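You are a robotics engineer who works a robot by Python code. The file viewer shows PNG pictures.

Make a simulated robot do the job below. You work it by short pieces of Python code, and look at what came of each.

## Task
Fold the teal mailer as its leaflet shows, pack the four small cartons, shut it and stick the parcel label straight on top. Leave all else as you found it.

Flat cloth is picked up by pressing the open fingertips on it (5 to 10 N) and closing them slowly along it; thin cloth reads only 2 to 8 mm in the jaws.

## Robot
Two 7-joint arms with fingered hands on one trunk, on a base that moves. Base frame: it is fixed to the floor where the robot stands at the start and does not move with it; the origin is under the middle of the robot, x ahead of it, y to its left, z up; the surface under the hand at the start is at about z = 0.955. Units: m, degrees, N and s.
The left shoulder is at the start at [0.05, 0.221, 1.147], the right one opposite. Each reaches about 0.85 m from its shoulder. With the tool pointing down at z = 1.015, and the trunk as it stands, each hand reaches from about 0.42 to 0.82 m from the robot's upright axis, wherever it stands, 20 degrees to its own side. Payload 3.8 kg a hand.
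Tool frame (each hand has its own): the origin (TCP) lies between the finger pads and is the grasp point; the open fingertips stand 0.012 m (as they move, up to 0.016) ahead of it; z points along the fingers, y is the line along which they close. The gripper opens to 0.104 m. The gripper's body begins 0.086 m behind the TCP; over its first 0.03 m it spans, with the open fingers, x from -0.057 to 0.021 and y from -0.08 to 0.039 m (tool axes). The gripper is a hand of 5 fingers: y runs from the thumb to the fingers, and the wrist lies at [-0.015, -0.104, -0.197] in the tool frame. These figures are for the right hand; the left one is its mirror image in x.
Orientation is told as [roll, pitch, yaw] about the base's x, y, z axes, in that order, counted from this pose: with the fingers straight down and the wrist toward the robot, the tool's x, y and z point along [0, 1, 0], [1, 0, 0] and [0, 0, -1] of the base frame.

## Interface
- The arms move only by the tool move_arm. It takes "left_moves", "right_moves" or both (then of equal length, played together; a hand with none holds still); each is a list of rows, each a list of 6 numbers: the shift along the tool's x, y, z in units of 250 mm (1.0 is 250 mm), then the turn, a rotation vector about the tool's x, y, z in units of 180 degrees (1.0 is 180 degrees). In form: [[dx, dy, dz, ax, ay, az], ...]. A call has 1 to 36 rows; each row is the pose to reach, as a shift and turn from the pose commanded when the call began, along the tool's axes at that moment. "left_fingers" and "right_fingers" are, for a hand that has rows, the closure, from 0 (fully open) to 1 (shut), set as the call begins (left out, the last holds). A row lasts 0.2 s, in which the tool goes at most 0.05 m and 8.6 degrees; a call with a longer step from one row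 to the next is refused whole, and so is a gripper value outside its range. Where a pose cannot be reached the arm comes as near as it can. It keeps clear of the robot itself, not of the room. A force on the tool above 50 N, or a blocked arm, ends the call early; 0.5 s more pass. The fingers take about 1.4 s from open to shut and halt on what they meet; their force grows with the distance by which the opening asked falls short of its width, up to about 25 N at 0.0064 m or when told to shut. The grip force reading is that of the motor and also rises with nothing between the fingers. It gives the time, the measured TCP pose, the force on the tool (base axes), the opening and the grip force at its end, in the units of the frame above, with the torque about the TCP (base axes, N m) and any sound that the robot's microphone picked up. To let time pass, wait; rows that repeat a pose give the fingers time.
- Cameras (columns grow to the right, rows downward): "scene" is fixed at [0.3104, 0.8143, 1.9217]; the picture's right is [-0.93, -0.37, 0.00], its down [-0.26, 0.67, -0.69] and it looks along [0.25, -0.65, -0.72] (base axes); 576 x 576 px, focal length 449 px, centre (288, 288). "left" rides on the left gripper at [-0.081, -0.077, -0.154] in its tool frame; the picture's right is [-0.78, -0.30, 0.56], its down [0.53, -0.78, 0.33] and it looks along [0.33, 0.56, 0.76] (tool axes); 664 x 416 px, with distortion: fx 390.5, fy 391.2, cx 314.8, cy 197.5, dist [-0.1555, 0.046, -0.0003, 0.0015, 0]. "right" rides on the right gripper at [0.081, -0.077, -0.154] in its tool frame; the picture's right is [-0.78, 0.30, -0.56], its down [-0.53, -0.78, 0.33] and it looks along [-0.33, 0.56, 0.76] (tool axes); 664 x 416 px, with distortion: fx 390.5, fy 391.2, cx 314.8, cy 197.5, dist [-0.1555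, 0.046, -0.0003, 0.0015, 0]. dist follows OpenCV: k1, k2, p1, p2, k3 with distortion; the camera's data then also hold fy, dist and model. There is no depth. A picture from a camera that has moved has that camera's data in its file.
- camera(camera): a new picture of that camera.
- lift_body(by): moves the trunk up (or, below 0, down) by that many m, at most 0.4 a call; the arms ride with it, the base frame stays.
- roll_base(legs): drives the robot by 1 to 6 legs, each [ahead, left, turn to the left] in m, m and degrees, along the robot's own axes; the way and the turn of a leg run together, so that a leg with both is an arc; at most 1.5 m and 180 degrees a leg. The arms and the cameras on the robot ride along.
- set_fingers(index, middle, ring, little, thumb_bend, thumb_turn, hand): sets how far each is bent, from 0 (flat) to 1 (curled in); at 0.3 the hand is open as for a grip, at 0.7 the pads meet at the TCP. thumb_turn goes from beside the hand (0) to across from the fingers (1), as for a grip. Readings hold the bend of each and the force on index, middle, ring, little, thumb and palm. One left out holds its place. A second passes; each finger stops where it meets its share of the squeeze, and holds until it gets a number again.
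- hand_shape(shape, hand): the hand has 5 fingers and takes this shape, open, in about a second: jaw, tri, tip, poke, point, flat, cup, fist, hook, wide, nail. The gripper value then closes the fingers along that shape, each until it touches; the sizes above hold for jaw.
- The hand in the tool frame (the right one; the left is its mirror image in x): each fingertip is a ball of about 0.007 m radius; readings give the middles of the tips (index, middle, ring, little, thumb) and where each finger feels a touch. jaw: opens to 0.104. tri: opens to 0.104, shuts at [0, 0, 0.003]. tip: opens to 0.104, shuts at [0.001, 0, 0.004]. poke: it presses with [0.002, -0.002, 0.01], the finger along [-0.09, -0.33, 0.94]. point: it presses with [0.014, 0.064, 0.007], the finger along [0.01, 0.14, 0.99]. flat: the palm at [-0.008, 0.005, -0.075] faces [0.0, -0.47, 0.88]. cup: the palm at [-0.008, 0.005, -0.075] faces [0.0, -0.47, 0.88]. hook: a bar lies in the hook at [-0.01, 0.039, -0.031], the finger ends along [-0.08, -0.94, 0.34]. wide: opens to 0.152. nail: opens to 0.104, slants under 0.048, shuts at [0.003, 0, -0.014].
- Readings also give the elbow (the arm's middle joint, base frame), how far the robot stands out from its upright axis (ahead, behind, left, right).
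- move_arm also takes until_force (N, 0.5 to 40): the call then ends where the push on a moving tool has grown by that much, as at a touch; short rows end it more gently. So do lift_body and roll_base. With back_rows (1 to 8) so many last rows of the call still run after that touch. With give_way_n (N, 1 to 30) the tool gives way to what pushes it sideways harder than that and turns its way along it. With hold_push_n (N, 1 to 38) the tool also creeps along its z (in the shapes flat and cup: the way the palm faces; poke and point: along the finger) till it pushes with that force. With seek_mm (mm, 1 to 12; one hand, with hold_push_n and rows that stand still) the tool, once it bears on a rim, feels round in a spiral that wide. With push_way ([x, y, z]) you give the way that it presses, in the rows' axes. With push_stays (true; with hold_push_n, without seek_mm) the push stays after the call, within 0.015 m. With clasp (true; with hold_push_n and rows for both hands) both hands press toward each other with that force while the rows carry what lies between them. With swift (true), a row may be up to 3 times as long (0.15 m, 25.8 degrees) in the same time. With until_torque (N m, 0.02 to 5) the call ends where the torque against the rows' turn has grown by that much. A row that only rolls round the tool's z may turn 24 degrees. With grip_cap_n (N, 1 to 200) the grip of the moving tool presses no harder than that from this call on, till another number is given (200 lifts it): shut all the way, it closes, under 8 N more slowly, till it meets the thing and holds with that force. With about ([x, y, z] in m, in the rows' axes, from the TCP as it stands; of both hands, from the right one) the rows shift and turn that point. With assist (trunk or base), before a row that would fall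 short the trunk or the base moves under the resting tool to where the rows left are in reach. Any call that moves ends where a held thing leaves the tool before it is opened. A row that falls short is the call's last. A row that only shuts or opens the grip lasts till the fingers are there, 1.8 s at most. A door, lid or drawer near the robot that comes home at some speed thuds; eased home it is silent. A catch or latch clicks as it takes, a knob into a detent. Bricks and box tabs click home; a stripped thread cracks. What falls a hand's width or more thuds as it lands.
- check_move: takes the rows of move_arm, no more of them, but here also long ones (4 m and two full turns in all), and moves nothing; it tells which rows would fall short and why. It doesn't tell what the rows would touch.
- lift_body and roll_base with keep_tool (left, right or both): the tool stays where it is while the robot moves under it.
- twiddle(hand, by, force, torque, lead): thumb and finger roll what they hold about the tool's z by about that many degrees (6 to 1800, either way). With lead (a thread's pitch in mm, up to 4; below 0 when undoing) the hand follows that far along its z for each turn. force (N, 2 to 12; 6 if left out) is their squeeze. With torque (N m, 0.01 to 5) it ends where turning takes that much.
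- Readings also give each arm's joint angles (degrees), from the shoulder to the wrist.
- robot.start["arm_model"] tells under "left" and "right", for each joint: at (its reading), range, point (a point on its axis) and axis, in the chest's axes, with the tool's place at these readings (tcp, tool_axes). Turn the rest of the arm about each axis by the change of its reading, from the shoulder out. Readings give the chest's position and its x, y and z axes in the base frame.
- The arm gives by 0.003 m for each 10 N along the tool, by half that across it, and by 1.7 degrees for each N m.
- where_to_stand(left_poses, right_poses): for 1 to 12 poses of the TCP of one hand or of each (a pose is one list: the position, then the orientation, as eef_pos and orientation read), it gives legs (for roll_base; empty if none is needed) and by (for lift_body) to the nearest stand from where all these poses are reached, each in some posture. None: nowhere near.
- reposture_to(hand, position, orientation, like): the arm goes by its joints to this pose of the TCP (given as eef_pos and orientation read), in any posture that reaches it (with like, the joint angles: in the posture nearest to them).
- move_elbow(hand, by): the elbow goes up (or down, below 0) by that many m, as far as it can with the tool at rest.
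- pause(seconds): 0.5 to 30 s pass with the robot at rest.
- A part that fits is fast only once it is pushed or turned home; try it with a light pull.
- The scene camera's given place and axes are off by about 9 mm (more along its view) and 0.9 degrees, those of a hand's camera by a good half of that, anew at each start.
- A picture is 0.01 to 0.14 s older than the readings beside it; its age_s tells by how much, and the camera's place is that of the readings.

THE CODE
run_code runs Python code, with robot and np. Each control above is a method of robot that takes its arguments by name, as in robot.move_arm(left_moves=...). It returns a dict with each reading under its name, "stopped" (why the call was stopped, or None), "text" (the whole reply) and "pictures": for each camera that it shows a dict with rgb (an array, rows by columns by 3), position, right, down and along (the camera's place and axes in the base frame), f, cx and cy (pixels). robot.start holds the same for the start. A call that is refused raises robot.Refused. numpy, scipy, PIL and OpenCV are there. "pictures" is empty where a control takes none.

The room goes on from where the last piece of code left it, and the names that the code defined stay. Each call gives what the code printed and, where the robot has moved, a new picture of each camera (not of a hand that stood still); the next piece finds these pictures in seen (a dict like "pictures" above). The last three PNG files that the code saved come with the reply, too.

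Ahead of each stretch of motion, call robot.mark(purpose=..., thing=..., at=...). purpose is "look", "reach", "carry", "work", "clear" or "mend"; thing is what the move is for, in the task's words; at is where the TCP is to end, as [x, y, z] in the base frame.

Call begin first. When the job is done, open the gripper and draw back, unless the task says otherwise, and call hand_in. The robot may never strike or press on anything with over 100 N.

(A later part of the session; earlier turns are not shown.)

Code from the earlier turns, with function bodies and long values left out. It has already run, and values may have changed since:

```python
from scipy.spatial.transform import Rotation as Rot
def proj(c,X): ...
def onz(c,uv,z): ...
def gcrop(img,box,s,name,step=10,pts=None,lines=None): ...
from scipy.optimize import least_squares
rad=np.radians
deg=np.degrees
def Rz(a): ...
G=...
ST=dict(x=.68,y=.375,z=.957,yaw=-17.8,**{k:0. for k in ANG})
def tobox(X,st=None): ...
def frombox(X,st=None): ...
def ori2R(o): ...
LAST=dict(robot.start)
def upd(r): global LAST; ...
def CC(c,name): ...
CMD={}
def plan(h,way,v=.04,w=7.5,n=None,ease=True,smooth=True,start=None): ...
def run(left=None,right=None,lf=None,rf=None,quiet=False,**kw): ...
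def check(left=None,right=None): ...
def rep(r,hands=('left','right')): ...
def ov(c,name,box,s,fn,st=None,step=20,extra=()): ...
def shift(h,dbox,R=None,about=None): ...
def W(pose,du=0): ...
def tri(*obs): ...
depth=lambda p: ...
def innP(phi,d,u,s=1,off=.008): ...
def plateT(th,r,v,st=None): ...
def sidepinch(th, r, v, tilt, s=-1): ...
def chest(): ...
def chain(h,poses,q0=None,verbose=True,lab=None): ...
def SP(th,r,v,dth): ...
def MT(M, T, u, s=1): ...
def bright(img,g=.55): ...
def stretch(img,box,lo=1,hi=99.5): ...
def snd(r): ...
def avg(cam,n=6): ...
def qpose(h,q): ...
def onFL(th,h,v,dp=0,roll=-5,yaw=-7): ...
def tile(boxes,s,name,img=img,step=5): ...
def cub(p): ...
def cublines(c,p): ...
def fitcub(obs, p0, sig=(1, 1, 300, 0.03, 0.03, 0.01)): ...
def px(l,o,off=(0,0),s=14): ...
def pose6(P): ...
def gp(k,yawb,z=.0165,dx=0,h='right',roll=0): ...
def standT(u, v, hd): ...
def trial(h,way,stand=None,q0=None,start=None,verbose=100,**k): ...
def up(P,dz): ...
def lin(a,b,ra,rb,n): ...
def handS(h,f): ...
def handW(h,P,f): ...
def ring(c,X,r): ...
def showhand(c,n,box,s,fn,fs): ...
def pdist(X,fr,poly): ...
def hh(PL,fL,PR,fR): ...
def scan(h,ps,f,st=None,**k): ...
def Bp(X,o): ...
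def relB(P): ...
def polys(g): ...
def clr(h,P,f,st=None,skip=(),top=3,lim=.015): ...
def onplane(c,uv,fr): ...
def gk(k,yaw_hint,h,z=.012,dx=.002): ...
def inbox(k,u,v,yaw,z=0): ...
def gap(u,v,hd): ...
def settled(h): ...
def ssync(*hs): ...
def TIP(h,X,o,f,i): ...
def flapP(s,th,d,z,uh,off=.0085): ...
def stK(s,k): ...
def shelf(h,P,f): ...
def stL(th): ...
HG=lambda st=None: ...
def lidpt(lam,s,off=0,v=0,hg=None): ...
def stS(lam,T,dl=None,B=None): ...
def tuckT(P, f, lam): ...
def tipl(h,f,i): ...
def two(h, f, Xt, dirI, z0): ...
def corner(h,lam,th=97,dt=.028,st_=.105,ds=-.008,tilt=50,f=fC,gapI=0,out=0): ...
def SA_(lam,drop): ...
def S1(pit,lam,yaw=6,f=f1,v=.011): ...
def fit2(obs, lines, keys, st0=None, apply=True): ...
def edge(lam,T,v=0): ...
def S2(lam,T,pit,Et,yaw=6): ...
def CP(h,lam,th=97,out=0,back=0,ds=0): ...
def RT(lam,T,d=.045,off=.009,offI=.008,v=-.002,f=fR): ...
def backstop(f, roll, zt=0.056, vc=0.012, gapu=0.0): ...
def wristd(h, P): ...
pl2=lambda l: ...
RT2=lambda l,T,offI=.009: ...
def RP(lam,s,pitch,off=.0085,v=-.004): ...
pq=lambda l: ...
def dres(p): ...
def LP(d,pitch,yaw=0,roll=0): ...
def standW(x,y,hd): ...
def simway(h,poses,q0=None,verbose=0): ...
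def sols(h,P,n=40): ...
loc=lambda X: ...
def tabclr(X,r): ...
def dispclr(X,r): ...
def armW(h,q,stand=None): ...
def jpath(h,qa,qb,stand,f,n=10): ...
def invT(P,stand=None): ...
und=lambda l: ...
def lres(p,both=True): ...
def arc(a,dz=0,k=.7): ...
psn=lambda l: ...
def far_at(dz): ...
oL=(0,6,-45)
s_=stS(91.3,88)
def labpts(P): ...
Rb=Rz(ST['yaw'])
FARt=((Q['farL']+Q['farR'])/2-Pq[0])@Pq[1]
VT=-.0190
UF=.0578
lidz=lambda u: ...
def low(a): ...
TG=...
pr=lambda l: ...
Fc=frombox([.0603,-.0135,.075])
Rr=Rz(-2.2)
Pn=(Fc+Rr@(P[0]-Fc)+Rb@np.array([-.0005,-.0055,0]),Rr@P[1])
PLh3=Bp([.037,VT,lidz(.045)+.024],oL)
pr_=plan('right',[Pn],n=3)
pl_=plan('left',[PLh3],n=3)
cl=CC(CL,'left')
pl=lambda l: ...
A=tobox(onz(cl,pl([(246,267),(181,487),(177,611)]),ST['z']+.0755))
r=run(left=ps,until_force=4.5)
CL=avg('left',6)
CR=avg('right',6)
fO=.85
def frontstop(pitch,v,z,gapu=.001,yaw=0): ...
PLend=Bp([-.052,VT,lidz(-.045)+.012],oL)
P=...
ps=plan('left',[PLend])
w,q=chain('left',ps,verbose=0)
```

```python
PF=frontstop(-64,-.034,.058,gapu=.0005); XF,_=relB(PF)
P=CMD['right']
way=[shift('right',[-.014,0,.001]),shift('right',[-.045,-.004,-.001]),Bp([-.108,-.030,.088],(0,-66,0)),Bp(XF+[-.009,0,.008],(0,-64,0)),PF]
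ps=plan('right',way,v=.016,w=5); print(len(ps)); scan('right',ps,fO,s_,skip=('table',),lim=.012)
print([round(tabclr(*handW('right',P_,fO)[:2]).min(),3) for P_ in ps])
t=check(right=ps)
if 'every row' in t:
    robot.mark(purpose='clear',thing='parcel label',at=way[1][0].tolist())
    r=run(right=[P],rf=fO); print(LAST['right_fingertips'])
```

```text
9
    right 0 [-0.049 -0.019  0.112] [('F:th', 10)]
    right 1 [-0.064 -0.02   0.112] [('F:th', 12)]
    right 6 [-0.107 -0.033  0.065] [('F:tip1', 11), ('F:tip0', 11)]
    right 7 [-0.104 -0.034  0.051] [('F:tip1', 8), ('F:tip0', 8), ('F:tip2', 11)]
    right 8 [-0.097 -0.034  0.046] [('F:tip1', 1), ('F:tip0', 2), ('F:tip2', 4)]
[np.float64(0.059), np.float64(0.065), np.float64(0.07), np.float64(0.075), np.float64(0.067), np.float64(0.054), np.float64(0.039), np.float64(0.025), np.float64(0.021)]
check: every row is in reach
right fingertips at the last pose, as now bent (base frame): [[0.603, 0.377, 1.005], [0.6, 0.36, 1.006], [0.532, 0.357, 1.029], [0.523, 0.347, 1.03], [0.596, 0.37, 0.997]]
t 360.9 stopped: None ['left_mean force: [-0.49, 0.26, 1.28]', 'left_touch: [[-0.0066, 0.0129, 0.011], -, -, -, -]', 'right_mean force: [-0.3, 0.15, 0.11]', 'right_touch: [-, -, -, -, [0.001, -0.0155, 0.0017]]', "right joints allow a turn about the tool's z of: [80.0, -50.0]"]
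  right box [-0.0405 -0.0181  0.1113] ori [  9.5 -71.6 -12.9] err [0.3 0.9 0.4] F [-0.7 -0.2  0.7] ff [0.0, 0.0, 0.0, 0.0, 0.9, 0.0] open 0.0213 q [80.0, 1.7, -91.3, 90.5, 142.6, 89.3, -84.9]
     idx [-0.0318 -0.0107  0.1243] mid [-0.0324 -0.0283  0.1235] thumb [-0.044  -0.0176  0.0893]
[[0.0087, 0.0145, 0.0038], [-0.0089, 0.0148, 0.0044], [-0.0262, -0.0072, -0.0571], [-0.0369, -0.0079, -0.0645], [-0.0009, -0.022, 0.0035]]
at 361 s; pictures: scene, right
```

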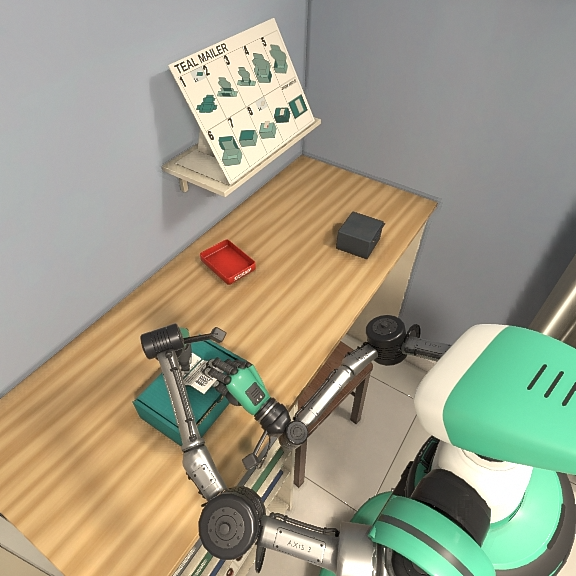

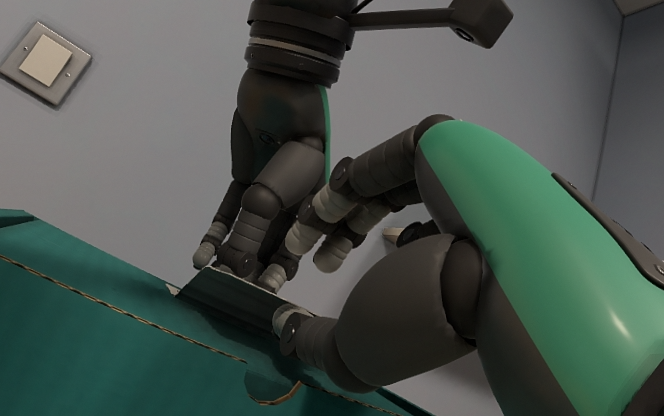

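```python
CL=avg('left',6); CR=avg('right',6)
ov(CL,'left',(230,90,664,416),2.6,'l.png',s_,extra=[TG]); gcrop(bright(CR['rgb']),(100,190,400,416),3.6,'r.png',step=20)
r=upd(robot.check_move(right_moves=[[0,0,0,0,0,0]])) if False else None
scan('right',[CMD['right']]+ps,.72,s_,skip=('table',),lim=.012)
```

```text
right 0 [-0.041 -0.019  0.111] [('F:th', 4), ('lid:th', 7), ('T:th', 8)]
    right 1 [-0.049 -0.019  0.112] [('F:th', 5), ('T:th', 9), ('lid:th', 9)]
    right 2 [-0.064 -0.02   0.112] [('F:th', 6), ('T:tip4', 10), ('lid:tip4', 10)]
    right 3 [-0.08  -0.022  0.111] [('F:tip4', 7), ('F:th', 12)]
    right 7 [-0.107 -0.033  0.065] [('F:tip1', 10), ('F:tip0', 10)]
    right 8 [-0.104 -0.034  0.051] [('F:tip1', 4), ('F:tip0', 5), ('F:tip2', 7)]
    right 9 [-0.097 -0.034  0.046] [('F:tip1', -2), ('F:tip0', -2), ('F:tip2', 1)]
at 361 s; pictures: l.png, r.png
```

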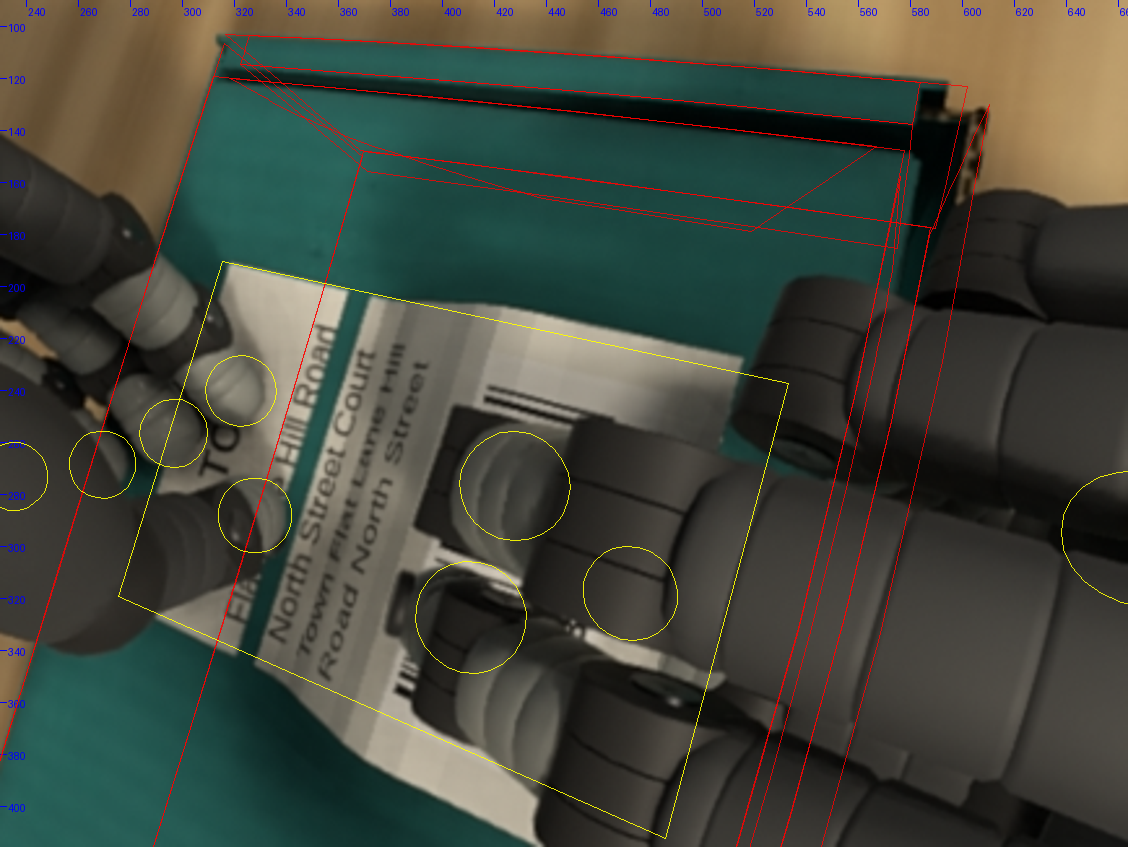

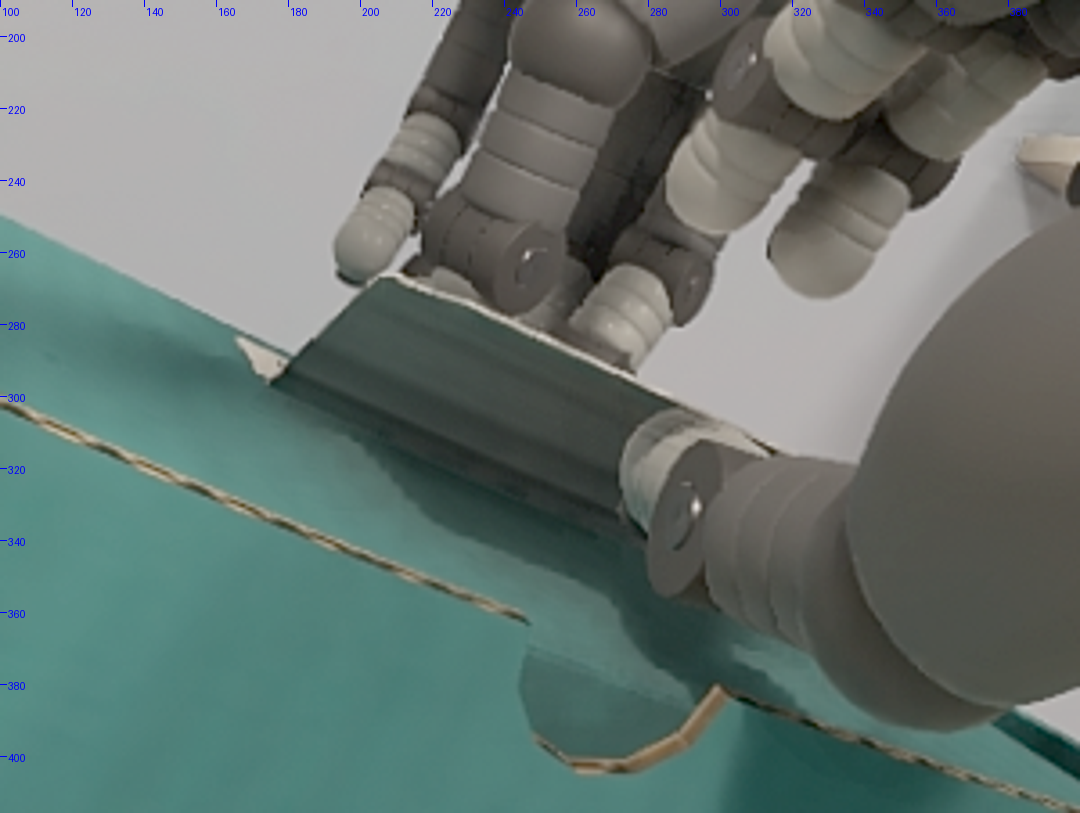

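```python
way=[shift('right',[-.016,0,.002]),shift('right',[-.055,-.006,.001])]
ps=plan('right',way,v=.012,w=5); print(len(ps))
r=run(right=ps); rep(r,['left'])
CL=avg('left',6); CR=avg('right',6)
ov(CL,'left',(230,90,664,416),2.6,'l.png',s_,extra=[TG]); gcrop(bright(CR['rgb']),(60,170,400,416),3.2,'r.png',step=20)
```

```text
6
t 362.6 stopped: None ['left_touch: [[-0.0091, 0.013, 0.0113], -, -, -, -]', 'right_touch: [-, -, -, -, [-0.0003, -0.0111, 0.0017]]', "right joints allow a turn about the tool's z of: [60.0, -50.0]"]
  right box [-0.0963 -0.0231  0.1135] ori [  9.5 -71.6 -12.9] err [-0.5  1.9  1.6] F [0.1 0.7 0.2] ff [0.0, 0.1, 0.0, 0.0, 0.7, 0.0] open 0.0183 q [74.9, 4.3, -90.0, 101.9, 137.5, 95.1, -91.9]
     idx [-0.0877 -0.0157  0.1265] mid [-0.0882 -0.0333  0.1257] thumb [-0.1    -0.0218  0.0956]
t 362.6 stopped: None ['left_touch: [[-0.0091, 0.013, 0.0113], -, -, -, -]', 'right_touch: [-, -, -, -, [-0.0003, -0.0111, 0.0017]]', "right joints allow a turn about the tool's z of: [60.0, -50.0]"]
  left box [ 0.0339 -0.0186  0.0886] ori [ -0.3   5.7 -45.2] err [ 0.1 -0.5 -0.7] F [ 0.6 -0.5  2.7] ff [1.9, 0.1, 0.0, 0.0, 0.0, 0.1] open 0.0101 q [91.7, 28.5, -56.4, 62.8, 75.7, -83.0, -10.5]
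     idx [ 0.039  -0.0302  0.0835] mid [ 0.0504 -0.019   0.0834] thumb [ 0.0247 -0.0094  0.0863]
at 363 s; pictures: scene, right, l.png, r.png
```

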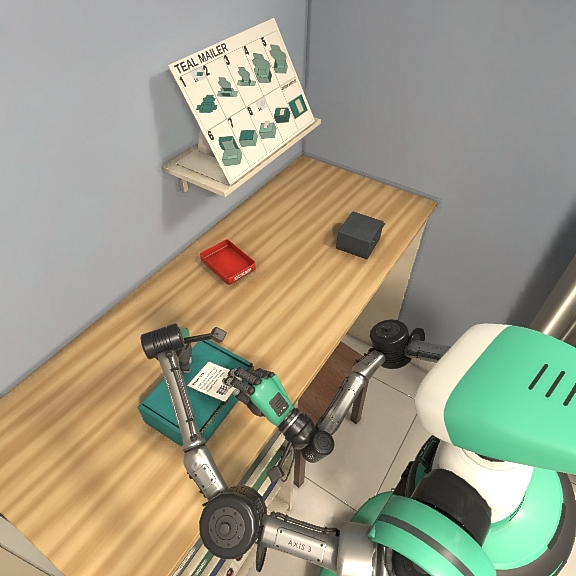

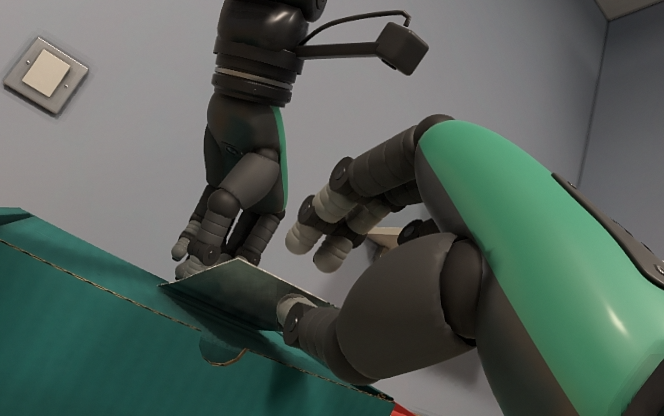

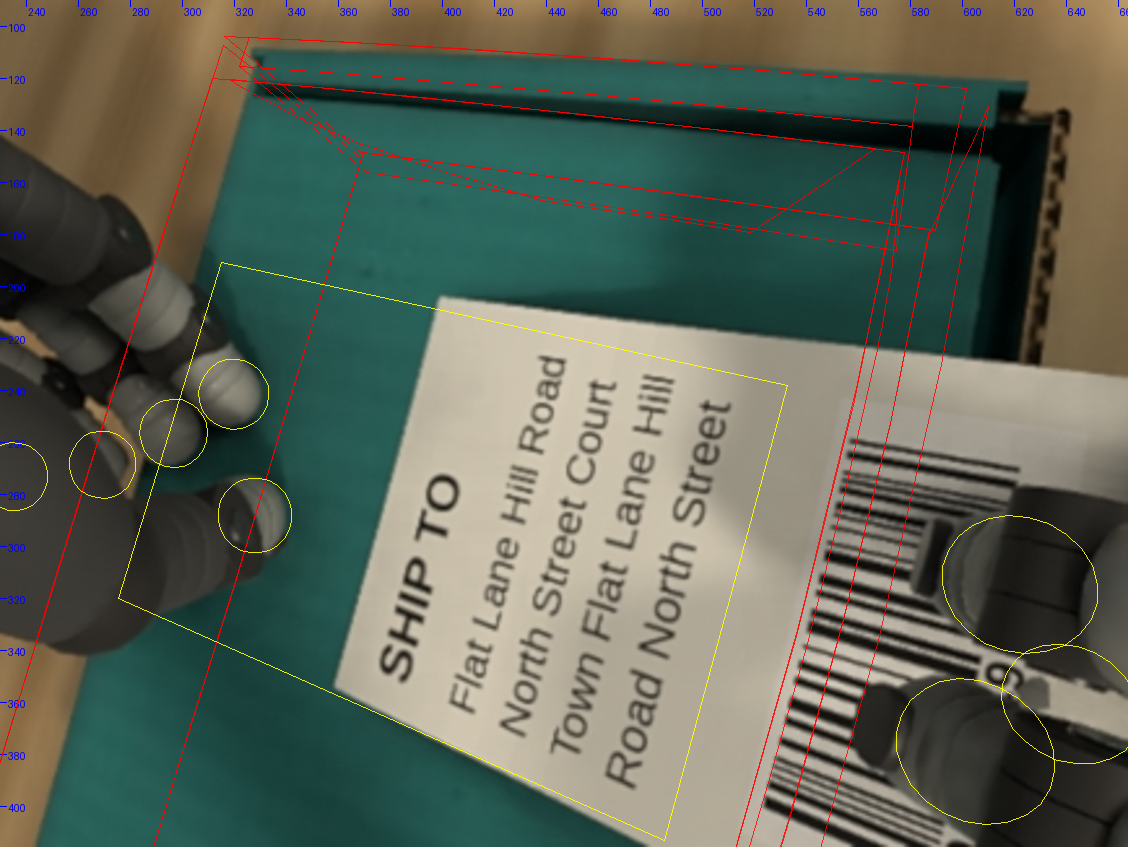

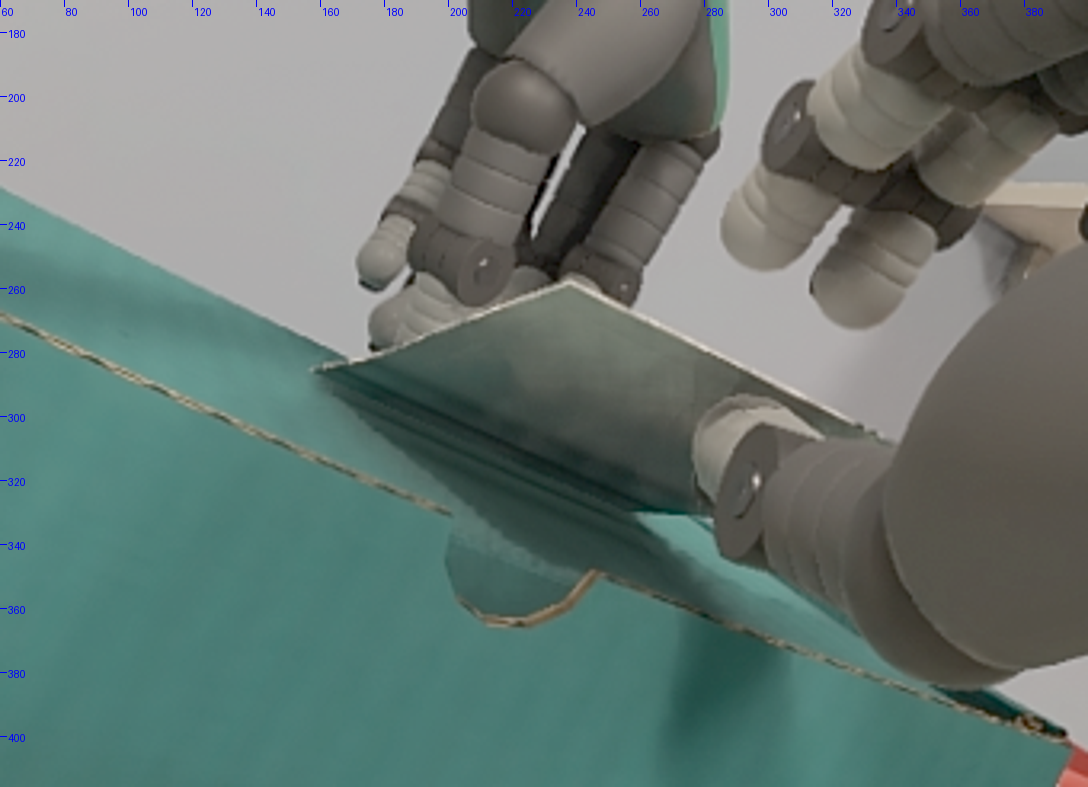

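```python
cl=CC(CL,'left'); pl=lambda l:px(l,(230,90),s=2.6)
A=tobox(onz(cl,pl([(252,97),(1001,163)]),ST['z']+.073)); B_=tobox(onz(cl,pl([(249,100),(36,845)]),ST['z']+.075)); print(A.round(4),B_.round(4))
yaw1=deg(np.arctan2((A[0]-A[1])[1],(A[0]-A[1])[0])); yaw2=deg(np.arctan2(-(B_[1]-B_[0])[0],(B_[1]-B_[0])[1])); print(yaw1,yaw2)
dy=((yaw1+.49)+(yaw2-.22))/2; m_new=A.mean(0); m_old=np.array([.00215,-.0995,.073]); d=m_new-Rz(dy)@m_old; print('shift',d.round(4),dy)
X=frombox([d[0],d[1],0]); ST['x'],ST['y']=float(X[0]),float(X[1]); ST['yaw']+=float(dy); Rb=Rz(ST['yaw']); s_=stS(91.3,88)
TG=np.array([frombox([u,VT+s*.038,lidz(u)]) for u,s in ((UF,1),(UF,-1),(UF-.115,-1),(UF-.115,1),(UF,1))])
ov(CL,'left',(230,90,664,416),2.6,'l.png',s_,extra=[TG]); CS=avg('scene',8); ov(CS,'scene',(110,310,290,470),6,'s.png',s_,step=10,extra=[TG])
print(relB(CMD['left']),relB(CMD['right']))
```

```text
[[ 0.0647 -0.0966  0.073 ]
 [-0.082  -0.0993  0.073 ]] [[ 0.0637 -0.0951  0.075 ]
 [ 0.0593  0.0766  0.075 ]]
1.0394276961365332 1.4909247954844058
shift [-0.0133  0.0014  0.    ] 1.4001762458104694
(array([ 0.04656385, -0.02072983,  0.0893181 ]), array([ -0.2       ,   5.5       , -46.54224752])) (array([-0.08321935, -0.02448276,  0.11196062]), array([  9.56391464, -71.45777126, -14.23118136]))
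at 363 s; pictures: l.png, s.png
```

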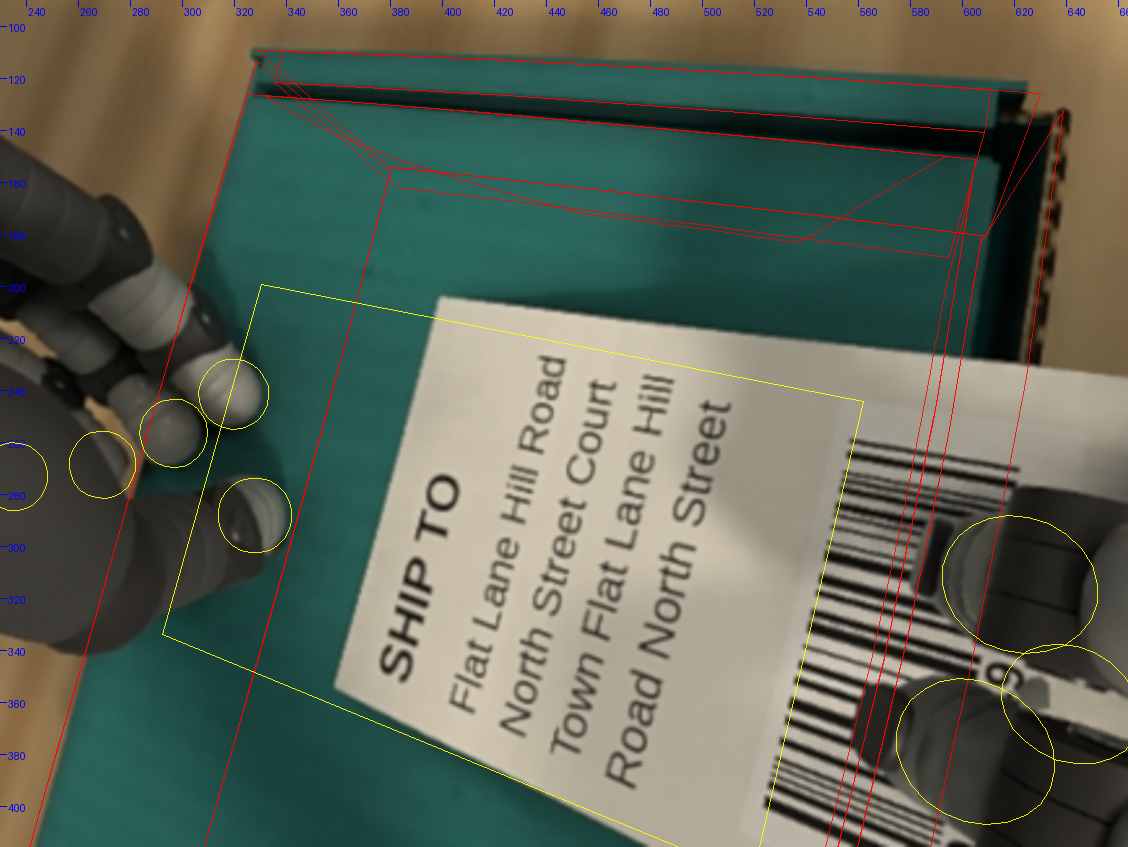

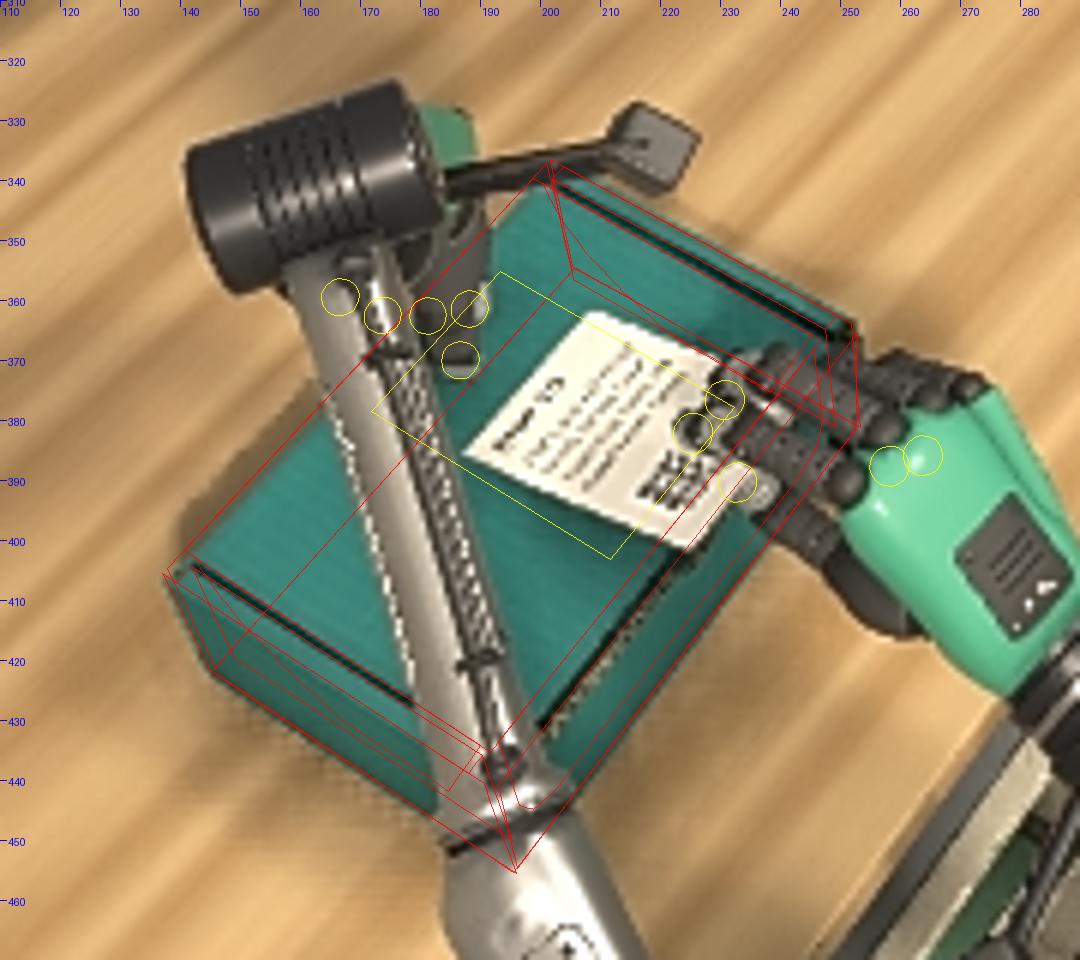

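```python
Rn=Rb@ori2R((9.5,-71.6,-12.8))
PHov=(frombox([UF,VT,lidz(UF)+.010])-Rn@FARt,Rn); print(relB(PHov))
PLh=Bp([.030,.000,.150],oL)
pl_=plan('left',[shift('left',[0,0,.02]),PLh],v=.02); P=CMD['right']
robot.mark(purpose='mend',thing='parcel label (pinch it again and bring it back)',at=PHov[0].tolist())
r=run(left=pl_,right=[P]*len(pl_),rf=1.0); print(LAST['right_fingertips'],LAST['right_grip_force'])
if LAST['right_finger forces'][4]>4:
    ps=plan('right',[shift('right',[.008,0,.03]),(PHov[0]+Rb@[-.015,0,.004],Rn),PHov],v=.016); print(len(ps),[round(hh(PLh,.9,Q_,1),3) for Q_ in ps])
    r=run(right=ps)
CL=avg('left',8); CR=avg('right',8); Pq=settled('right')
ov(CL,'left',(230,50,664,416),2.6,'l.png',s_,extra=[labpts(Pq),TG]); ov(CR,'right',(0,170,400,416),2.8,'r.png',s_,extra=[labpts(Pq),TG])
```

```text
(array([-0.02727557, -0.01402585,  0.14760344]), array([  9.5, -71.6, -12.8]))
t 364.1 stopped: None ['right_touch: [[0.0073, -0.0039, 0.0024], [-0.0096, -0.0019, 0.0017], -, -, [0.0014, -0.0031, 0.0022]]', "left joints allow a turn about the tool's z of: [40.0, -120.0]", "right joints allow a turn about the tool's z of: [60.0, -50.0]"]
  left box [ 0.0311 -0.0013  0.1487] ori [ -0.1   6.5 -45. ] err [ 1.1 -1.3 -1.3] F [ 0.6 -0.3  0.2] ff [0.1, 0.1, 0.0, 0.0, 0.0, 0.0] open 0.0101 q [97.1, 29.8, -54.1, 63.9, 76.5, -90.5, -8.2]
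     idx [ 0.0347 -0.013   0.1432] mid [ 0.0475 -0.0015  0.1433] thumb [0.0219 0.008  0.1466]
  right box [-0.0837 -0.0225  0.1132] ori [  9.5 -71.6 -14.3] err [-0.4  2.   1.3] F [-0.5 -0.5  1.1] ff [4.8, 3.3, 0.1, 0.0, 7.3, 0.0] open 0.0028 q [74.8, 4.2, -90.0, 102.0, 137.4, 95.2, -91.9]
     idx [-0.08   -0.0147  0.1141] mid [-0.0828 -0.0327  0.1153] thumb [-0.0862 -0.0215  0.1045]
[[0.0082, 0.0013, 0.0026], [-0.0099, 0.003, 0.0009], [-0.0248, -0.0066, -0.0611], [-0.0363, -0.0084, -0.0677], [0.0003, -0.0091, 0.0002]] 12.4
7 [0.09, 0.084, 0.074, 0.06, 0.047, 0.034, 0.029]
t 366.0 stopped: None ['right_touch: [[0.0085, -0.0044, 0.0033], [-0.0092, -0.0024, 0.0027], -, -, [0.0008, -0.004, 0.0015]]', "right joints allow a turn about the tool's z of: [70.0, -50.0]"]
  right box [-0.0268 -0.0106  0.1493] ori [ 10.2 -71.9 -13.8] err [0.5 3.4 1.7] F [0.3 0.4 0.5] ff [5.3, 4.3, 0.1, 0.0, 9.0, 0.0] open 0.0005 q [79.5, 1.0, -85.5, 91.7, 142.3, 86.1, -90.0]
     idx [-0.0228 -0.0022  0.1495] mid [-0.0242 -0.0196  0.1503] thumb [-0.0267 -0.0104  0.14  ]
at 366 s; pictures: scene, right, left, l.png, r.png
```

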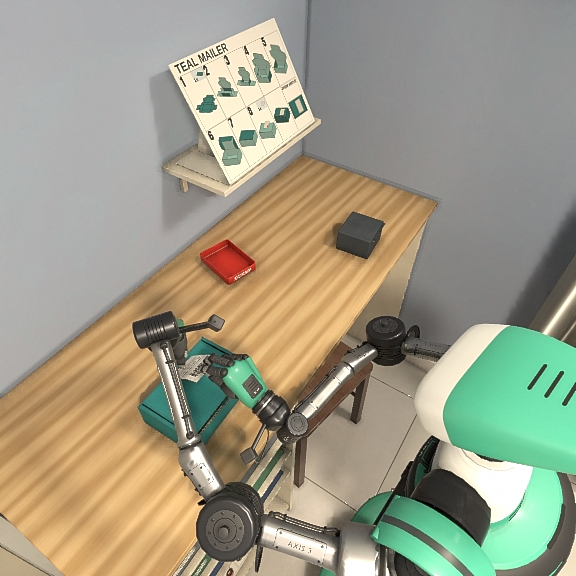

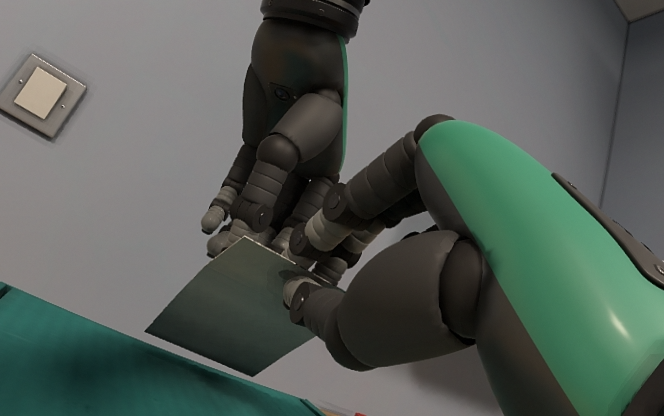

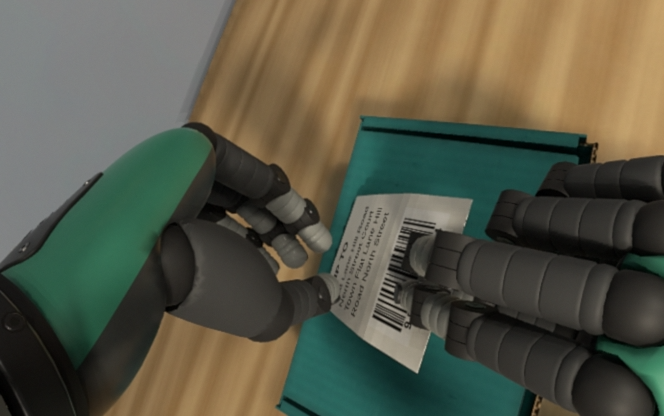

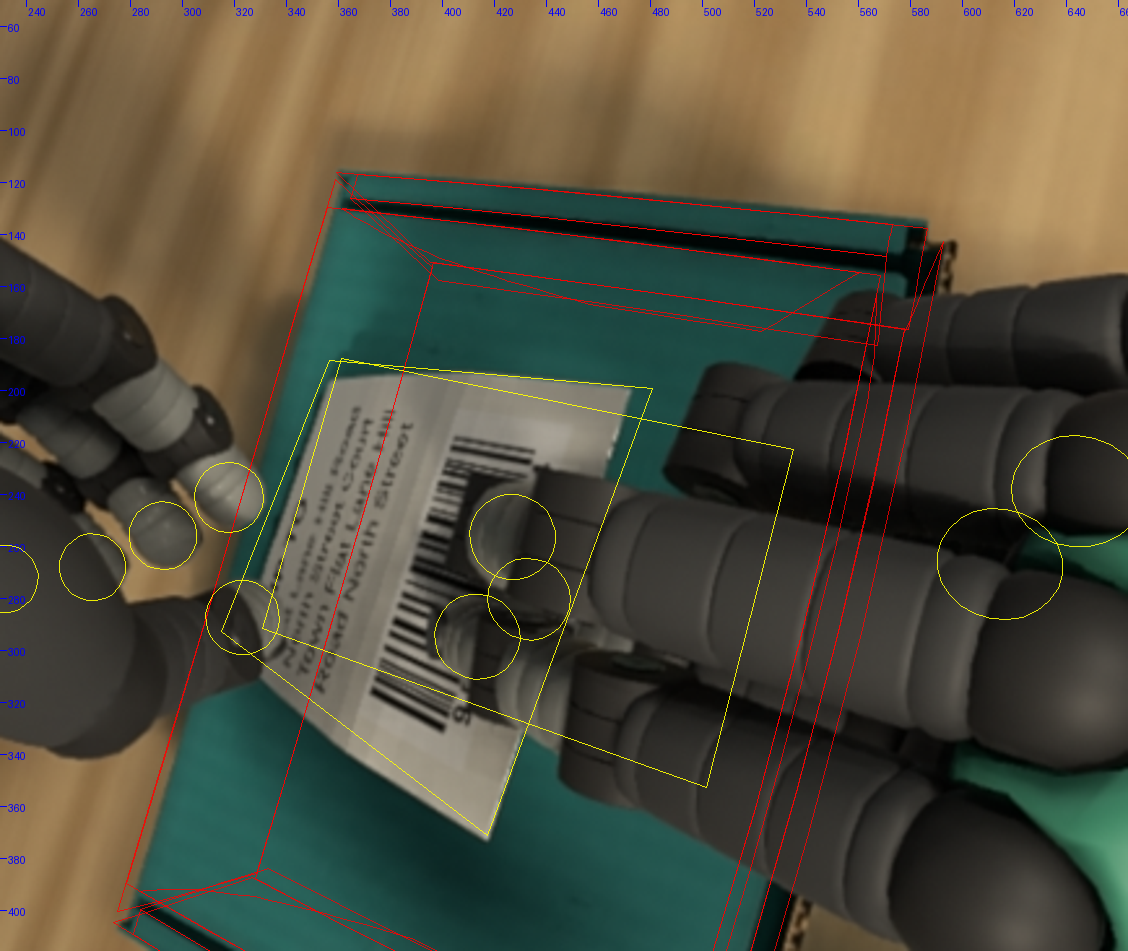

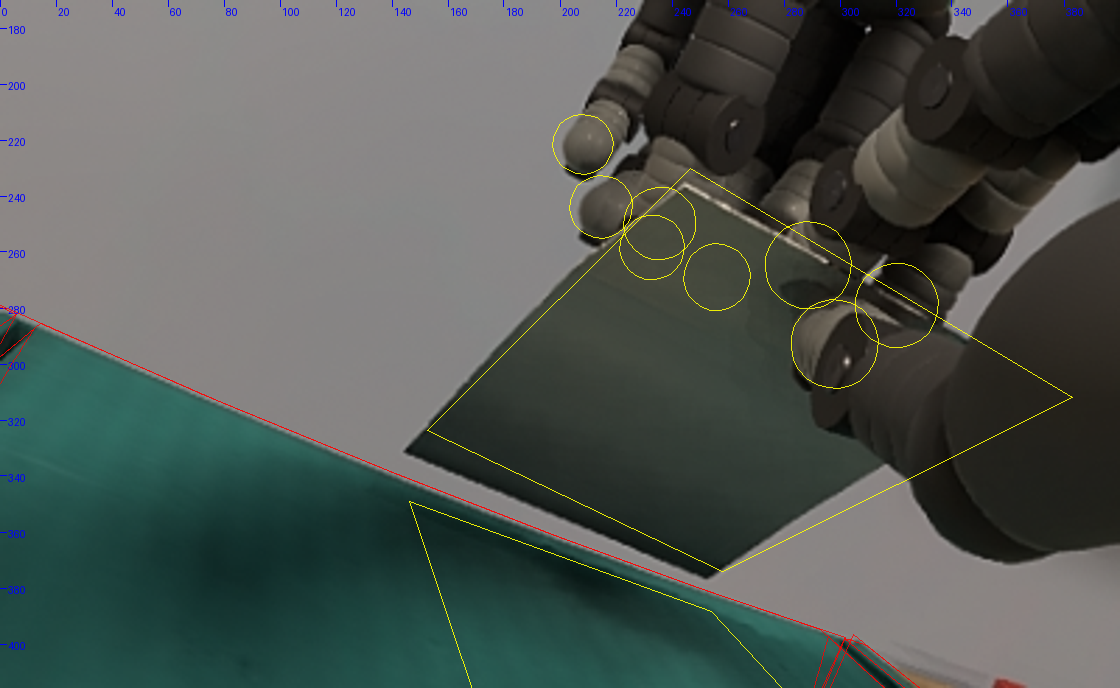

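```python
pl=lambda l:px(l,(230,50),s=2.6); pr=lambda l:px(l,(0,170),s=2.8); cl=CC(CL,'left'); cr=CC(CR,'right')
Q={}
for nm,a,b in (('farR',(329,380),(707,578)),('nearL',(488,840),(683,183))):
    X,e=tri(('left',CL,pl([a])[0]),('right',CR,pr([b])[0])); Q[nm]=X; print(nm,tobox(X).round(4),'tool',((X-Pq[0])@Pq[1]).round(4),round(e,4))
# rigid rectangle fit (chord plane)
def rect(p):
    R=Rb@Rz(p[3])@Rot.from_euler('y',p[4],degrees=True).as_matrix()@Rot.from_euler('x',p[5],degrees=True).as_matrix(); c=frombox(p[:3])
    return c+np.array([[0,.038,0],[0,-.038,0],[-p[6],-.038,0],[-p[6],.038,0]])@R.T
def rr_(p):
    X=rect(p); return np.r_[(proj(cl,X[[1,2,3]])-pl([(329,380),(633,387),(488,840)])).ravel(),(proj(cr,X[[0,1,3]])-pr([(403,451),(707,578),(683,183)])).ravel()]
s=least_squares(rr_,[.058,-.015,.085,0,34,0,.1135],x_scale=[.001,.001,.001,1,1,1,.001]); print(s.x.round(4),s.fun.round(1)); RX=rect(s.x); print(tobox(RX).round(4))
A=tobox(onz(cl,pl([(337,208),(906,275)]),ST['z']+.073)); B_=tobox(onz(cl,pl([(335,212),(138,895)]),ST['z']+.075)); print(A.round(4),B_.round(4))
print(deg(np.arctan2((A[0]-A[1])[1],(A[0]-A[1])[0])),deg(np.arctan2(-(B_[1]-B_[0])[0],(B_[1]-B_[0])[1])))
print(relB(Pq),relB(CMD['right']),relB(settled('left')))
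```

```text
farR [ 0.055  -0.0499  0.0825] tool [-0.0367 -0.0358  0.1004] 0.0008
nearL [-0.0343  0.0275  0.1503] tool [ 0.0375 -0.0041 -0.0094] 0.0006
[ 5.63000e-02 -1.23000e-02  8.32000e-02 -1.14510e+00  3.58253e+01
  1.39760e+00  1.13400e-01] [ 0.9 -1.3  0.1 -0.2  0.9 -1.1 -0.8 -0.3 -0.6 -0.4 -1.1 -1. ]
[[ 0.0576  0.0257  0.0839]
 [ 0.055  -0.0503  0.0824]
 [-0.0369 -0.0484  0.1488]
 [-0.0343  0.0275  0.1503]]
[[ 0.0738 -0.1004  0.073 ]
 [-0.0727 -0.1001  0.073 ]] [[ 0.0728 -0.0985  0.075 ]
 [ 0.0712  0.101   0.075 ]]
-0.13953682534962872 0.47949262512109697
(array([-0.02691066, -0.01061939,  0.1492718 ]), array([ 10.32203467, -71.88199655, -14.11199805])) (array([-0.02727557, -0.01402585,  0.14760344]), array([  9.5, -71.6, -12.8])) (array([ 0.03054427, -0.00095861,  0.15167194]), array([  0.16642085,   6.55227343, -45.20681633]))
at 366 s; pictures: none, as the robot has not moved
```

```python
Fc=(RX[0]+RX[1])/2; FARt=(Fc-Pq[0])@Pq[1]; Rs=Rz(.3)@Pq[1]
dp=CMD['right'][0]-Pq[0]; dRC=Pq[1].T@CMD['right'][1]
Ff=frombox([UF,VT-.0005,lidz(UF)+.0005]); tgt=Rb@np.array([0,1.,0])
kt=np.array([FARt[0],-.0095,.021]); K0=Rs@(kt-FARt); Lc=np.linalg.norm(K0); a0=deg(np.arcsin(K0[2]/Lc)); print(Lc,a0)
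def low(a):
    Rr=Rot.from_rotvec(tgt*rad(a-a0)).as_matrix(); return (Ff+Rr@K0-Rs@kt,Rs)
way=[(Ff+[0,0,.004]-Rs@FARt,Rs),low(a0),low(32),low(26),low(21),low(17),low(14)]
print([tobox(P[0]).round(4).tolist() for P in way],clr('right',way[-1],.8,s_))
pr_=[(P[0]+dp,P[1]@dRC) for P in way]
ssync('left')
oL2=(0,4,-45); PLh2=Bp([.017,VT,lidz(.02)+.032],oL2)
pl_=[CMD['left']]*2+plan('left',[PLh2],n=5)
print([round(hh(A,.9,B,1),3) for A,B in zip(pl_,way)],[tobox(A[0]).round(3).tolist() for A in pl_])
t=check(left=pl_,right=pr_)
if 'every row' in t:
    robot.mark(purpose='mend',thing='parcel label (lay it on the lid again)',at=pr_[-1][0].tolist())
    r=run(left=pl_,right=pr_)
    CL=avg('left',8); CR=avg('right',6)
    ov(CL,'left',(200,60,664,416),2.4,'l.png',s_,extra=[TG]); ov(CR,'right',(0,130,420,416),2.6,'r.png',s_,extra=[TG])
```

```text
0.08329509342234623 37.48420643628604
[[-0.0254, -0.0182, 0.1454], [-0.0254, -0.0182, 0.1414], [-0.03, -0.0182, 0.1348], [-0.0342, -0.0182, 0.1272], [-0.0371, -0.0182, 0.1205], [-0.039, -0.0182, 0.115], [-0.0402, -0.0182, 0.1108]] [('F:th', 6), ('T:th', 9), ('lid:th', 9)]
left settled-CMD [ 0.5 -1.   1.7] meas-CMD [ 1.5 -0.7  0.2]
[0.031, 0.031, 0.033, 0.031, 0.028, 0.023, 0.022] [[0.031, -0.001, 0.152], [0.031, -0.001, 0.152], [0.029, -0.003, 0.146], [0.025, -0.008, 0.135], [0.022, -0.012, 0.123], [0.019, -0.017, 0.112], [0.017, -0.019, 0.106]]
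check: every row is in reach
left fingertips at the last pose, as now bent (base frame): [[0.701, 0.351, 1.056], [0.715, 0.361, 1.056], [0.73, 0.369, 1.06], [0.743, 0.375, 1.072], [0.692, 0.375, 1.059]]
right fingertips at the last pose, as now bent (base frame): [[0.647, 0.381, 1.068], [0.643, 0.363, 1.068], [0.574, 0.363, 1.081], [0.566, 0.353, 1.081], [0.641, 0.374, 1.058]]
t 367.9 stopped: None ['right_touch: [[0.008, -0.0025, 0.0017], [-0.0087, -0.0038, 0.0015], -, -, [0.0009, -0.0048, 0.0022]]', "left joints allow a turn about the tool's z of: [50.0, -130.0]", "right joints allow a turn about the tool's z of: [60.0, -50.0]"]
  left box [ 0.0183 -0.0202  0.1032] ori [ -0.5   3.8 -44.7] err [ 1.3 -1.2 -2.7] F [-0.6  0.6 -0.2] ff [0.0, 0.0, 0.0, 0.0, 0.0, 0.1] open 0.0101 q [89.2, 33.8, -53.5, 75.2, 75.1, -84.6, -2.6]
     idx [ 0.0222 -0.0321  0.0982] mid [ 0.0349 -0.0205  0.0983] thumb [ 0.0091 -0.0111  0.1005]
  right box [-0.0422 -0.0207  0.1097] ori [ 10.2 -71.9 -13.3] err [-1.7  1.   0.5] F [-0.2 -0.  -1. ] ff [5.7, 4.1, 0.1, 0.0, 9.3, 0.0] open 0.0009 q [76.2, 3.9, -89.3, 94.2, 138.8, 87.6, -86.7]
     idx [-0.0387 -0.0126  0.11  ] mid [-0.0396 -0.0296  0.1107] thumb [-0.0422 -0.0205  0.1004]
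at 368 s; pictures: scene, right, left, l.png, r.png
```

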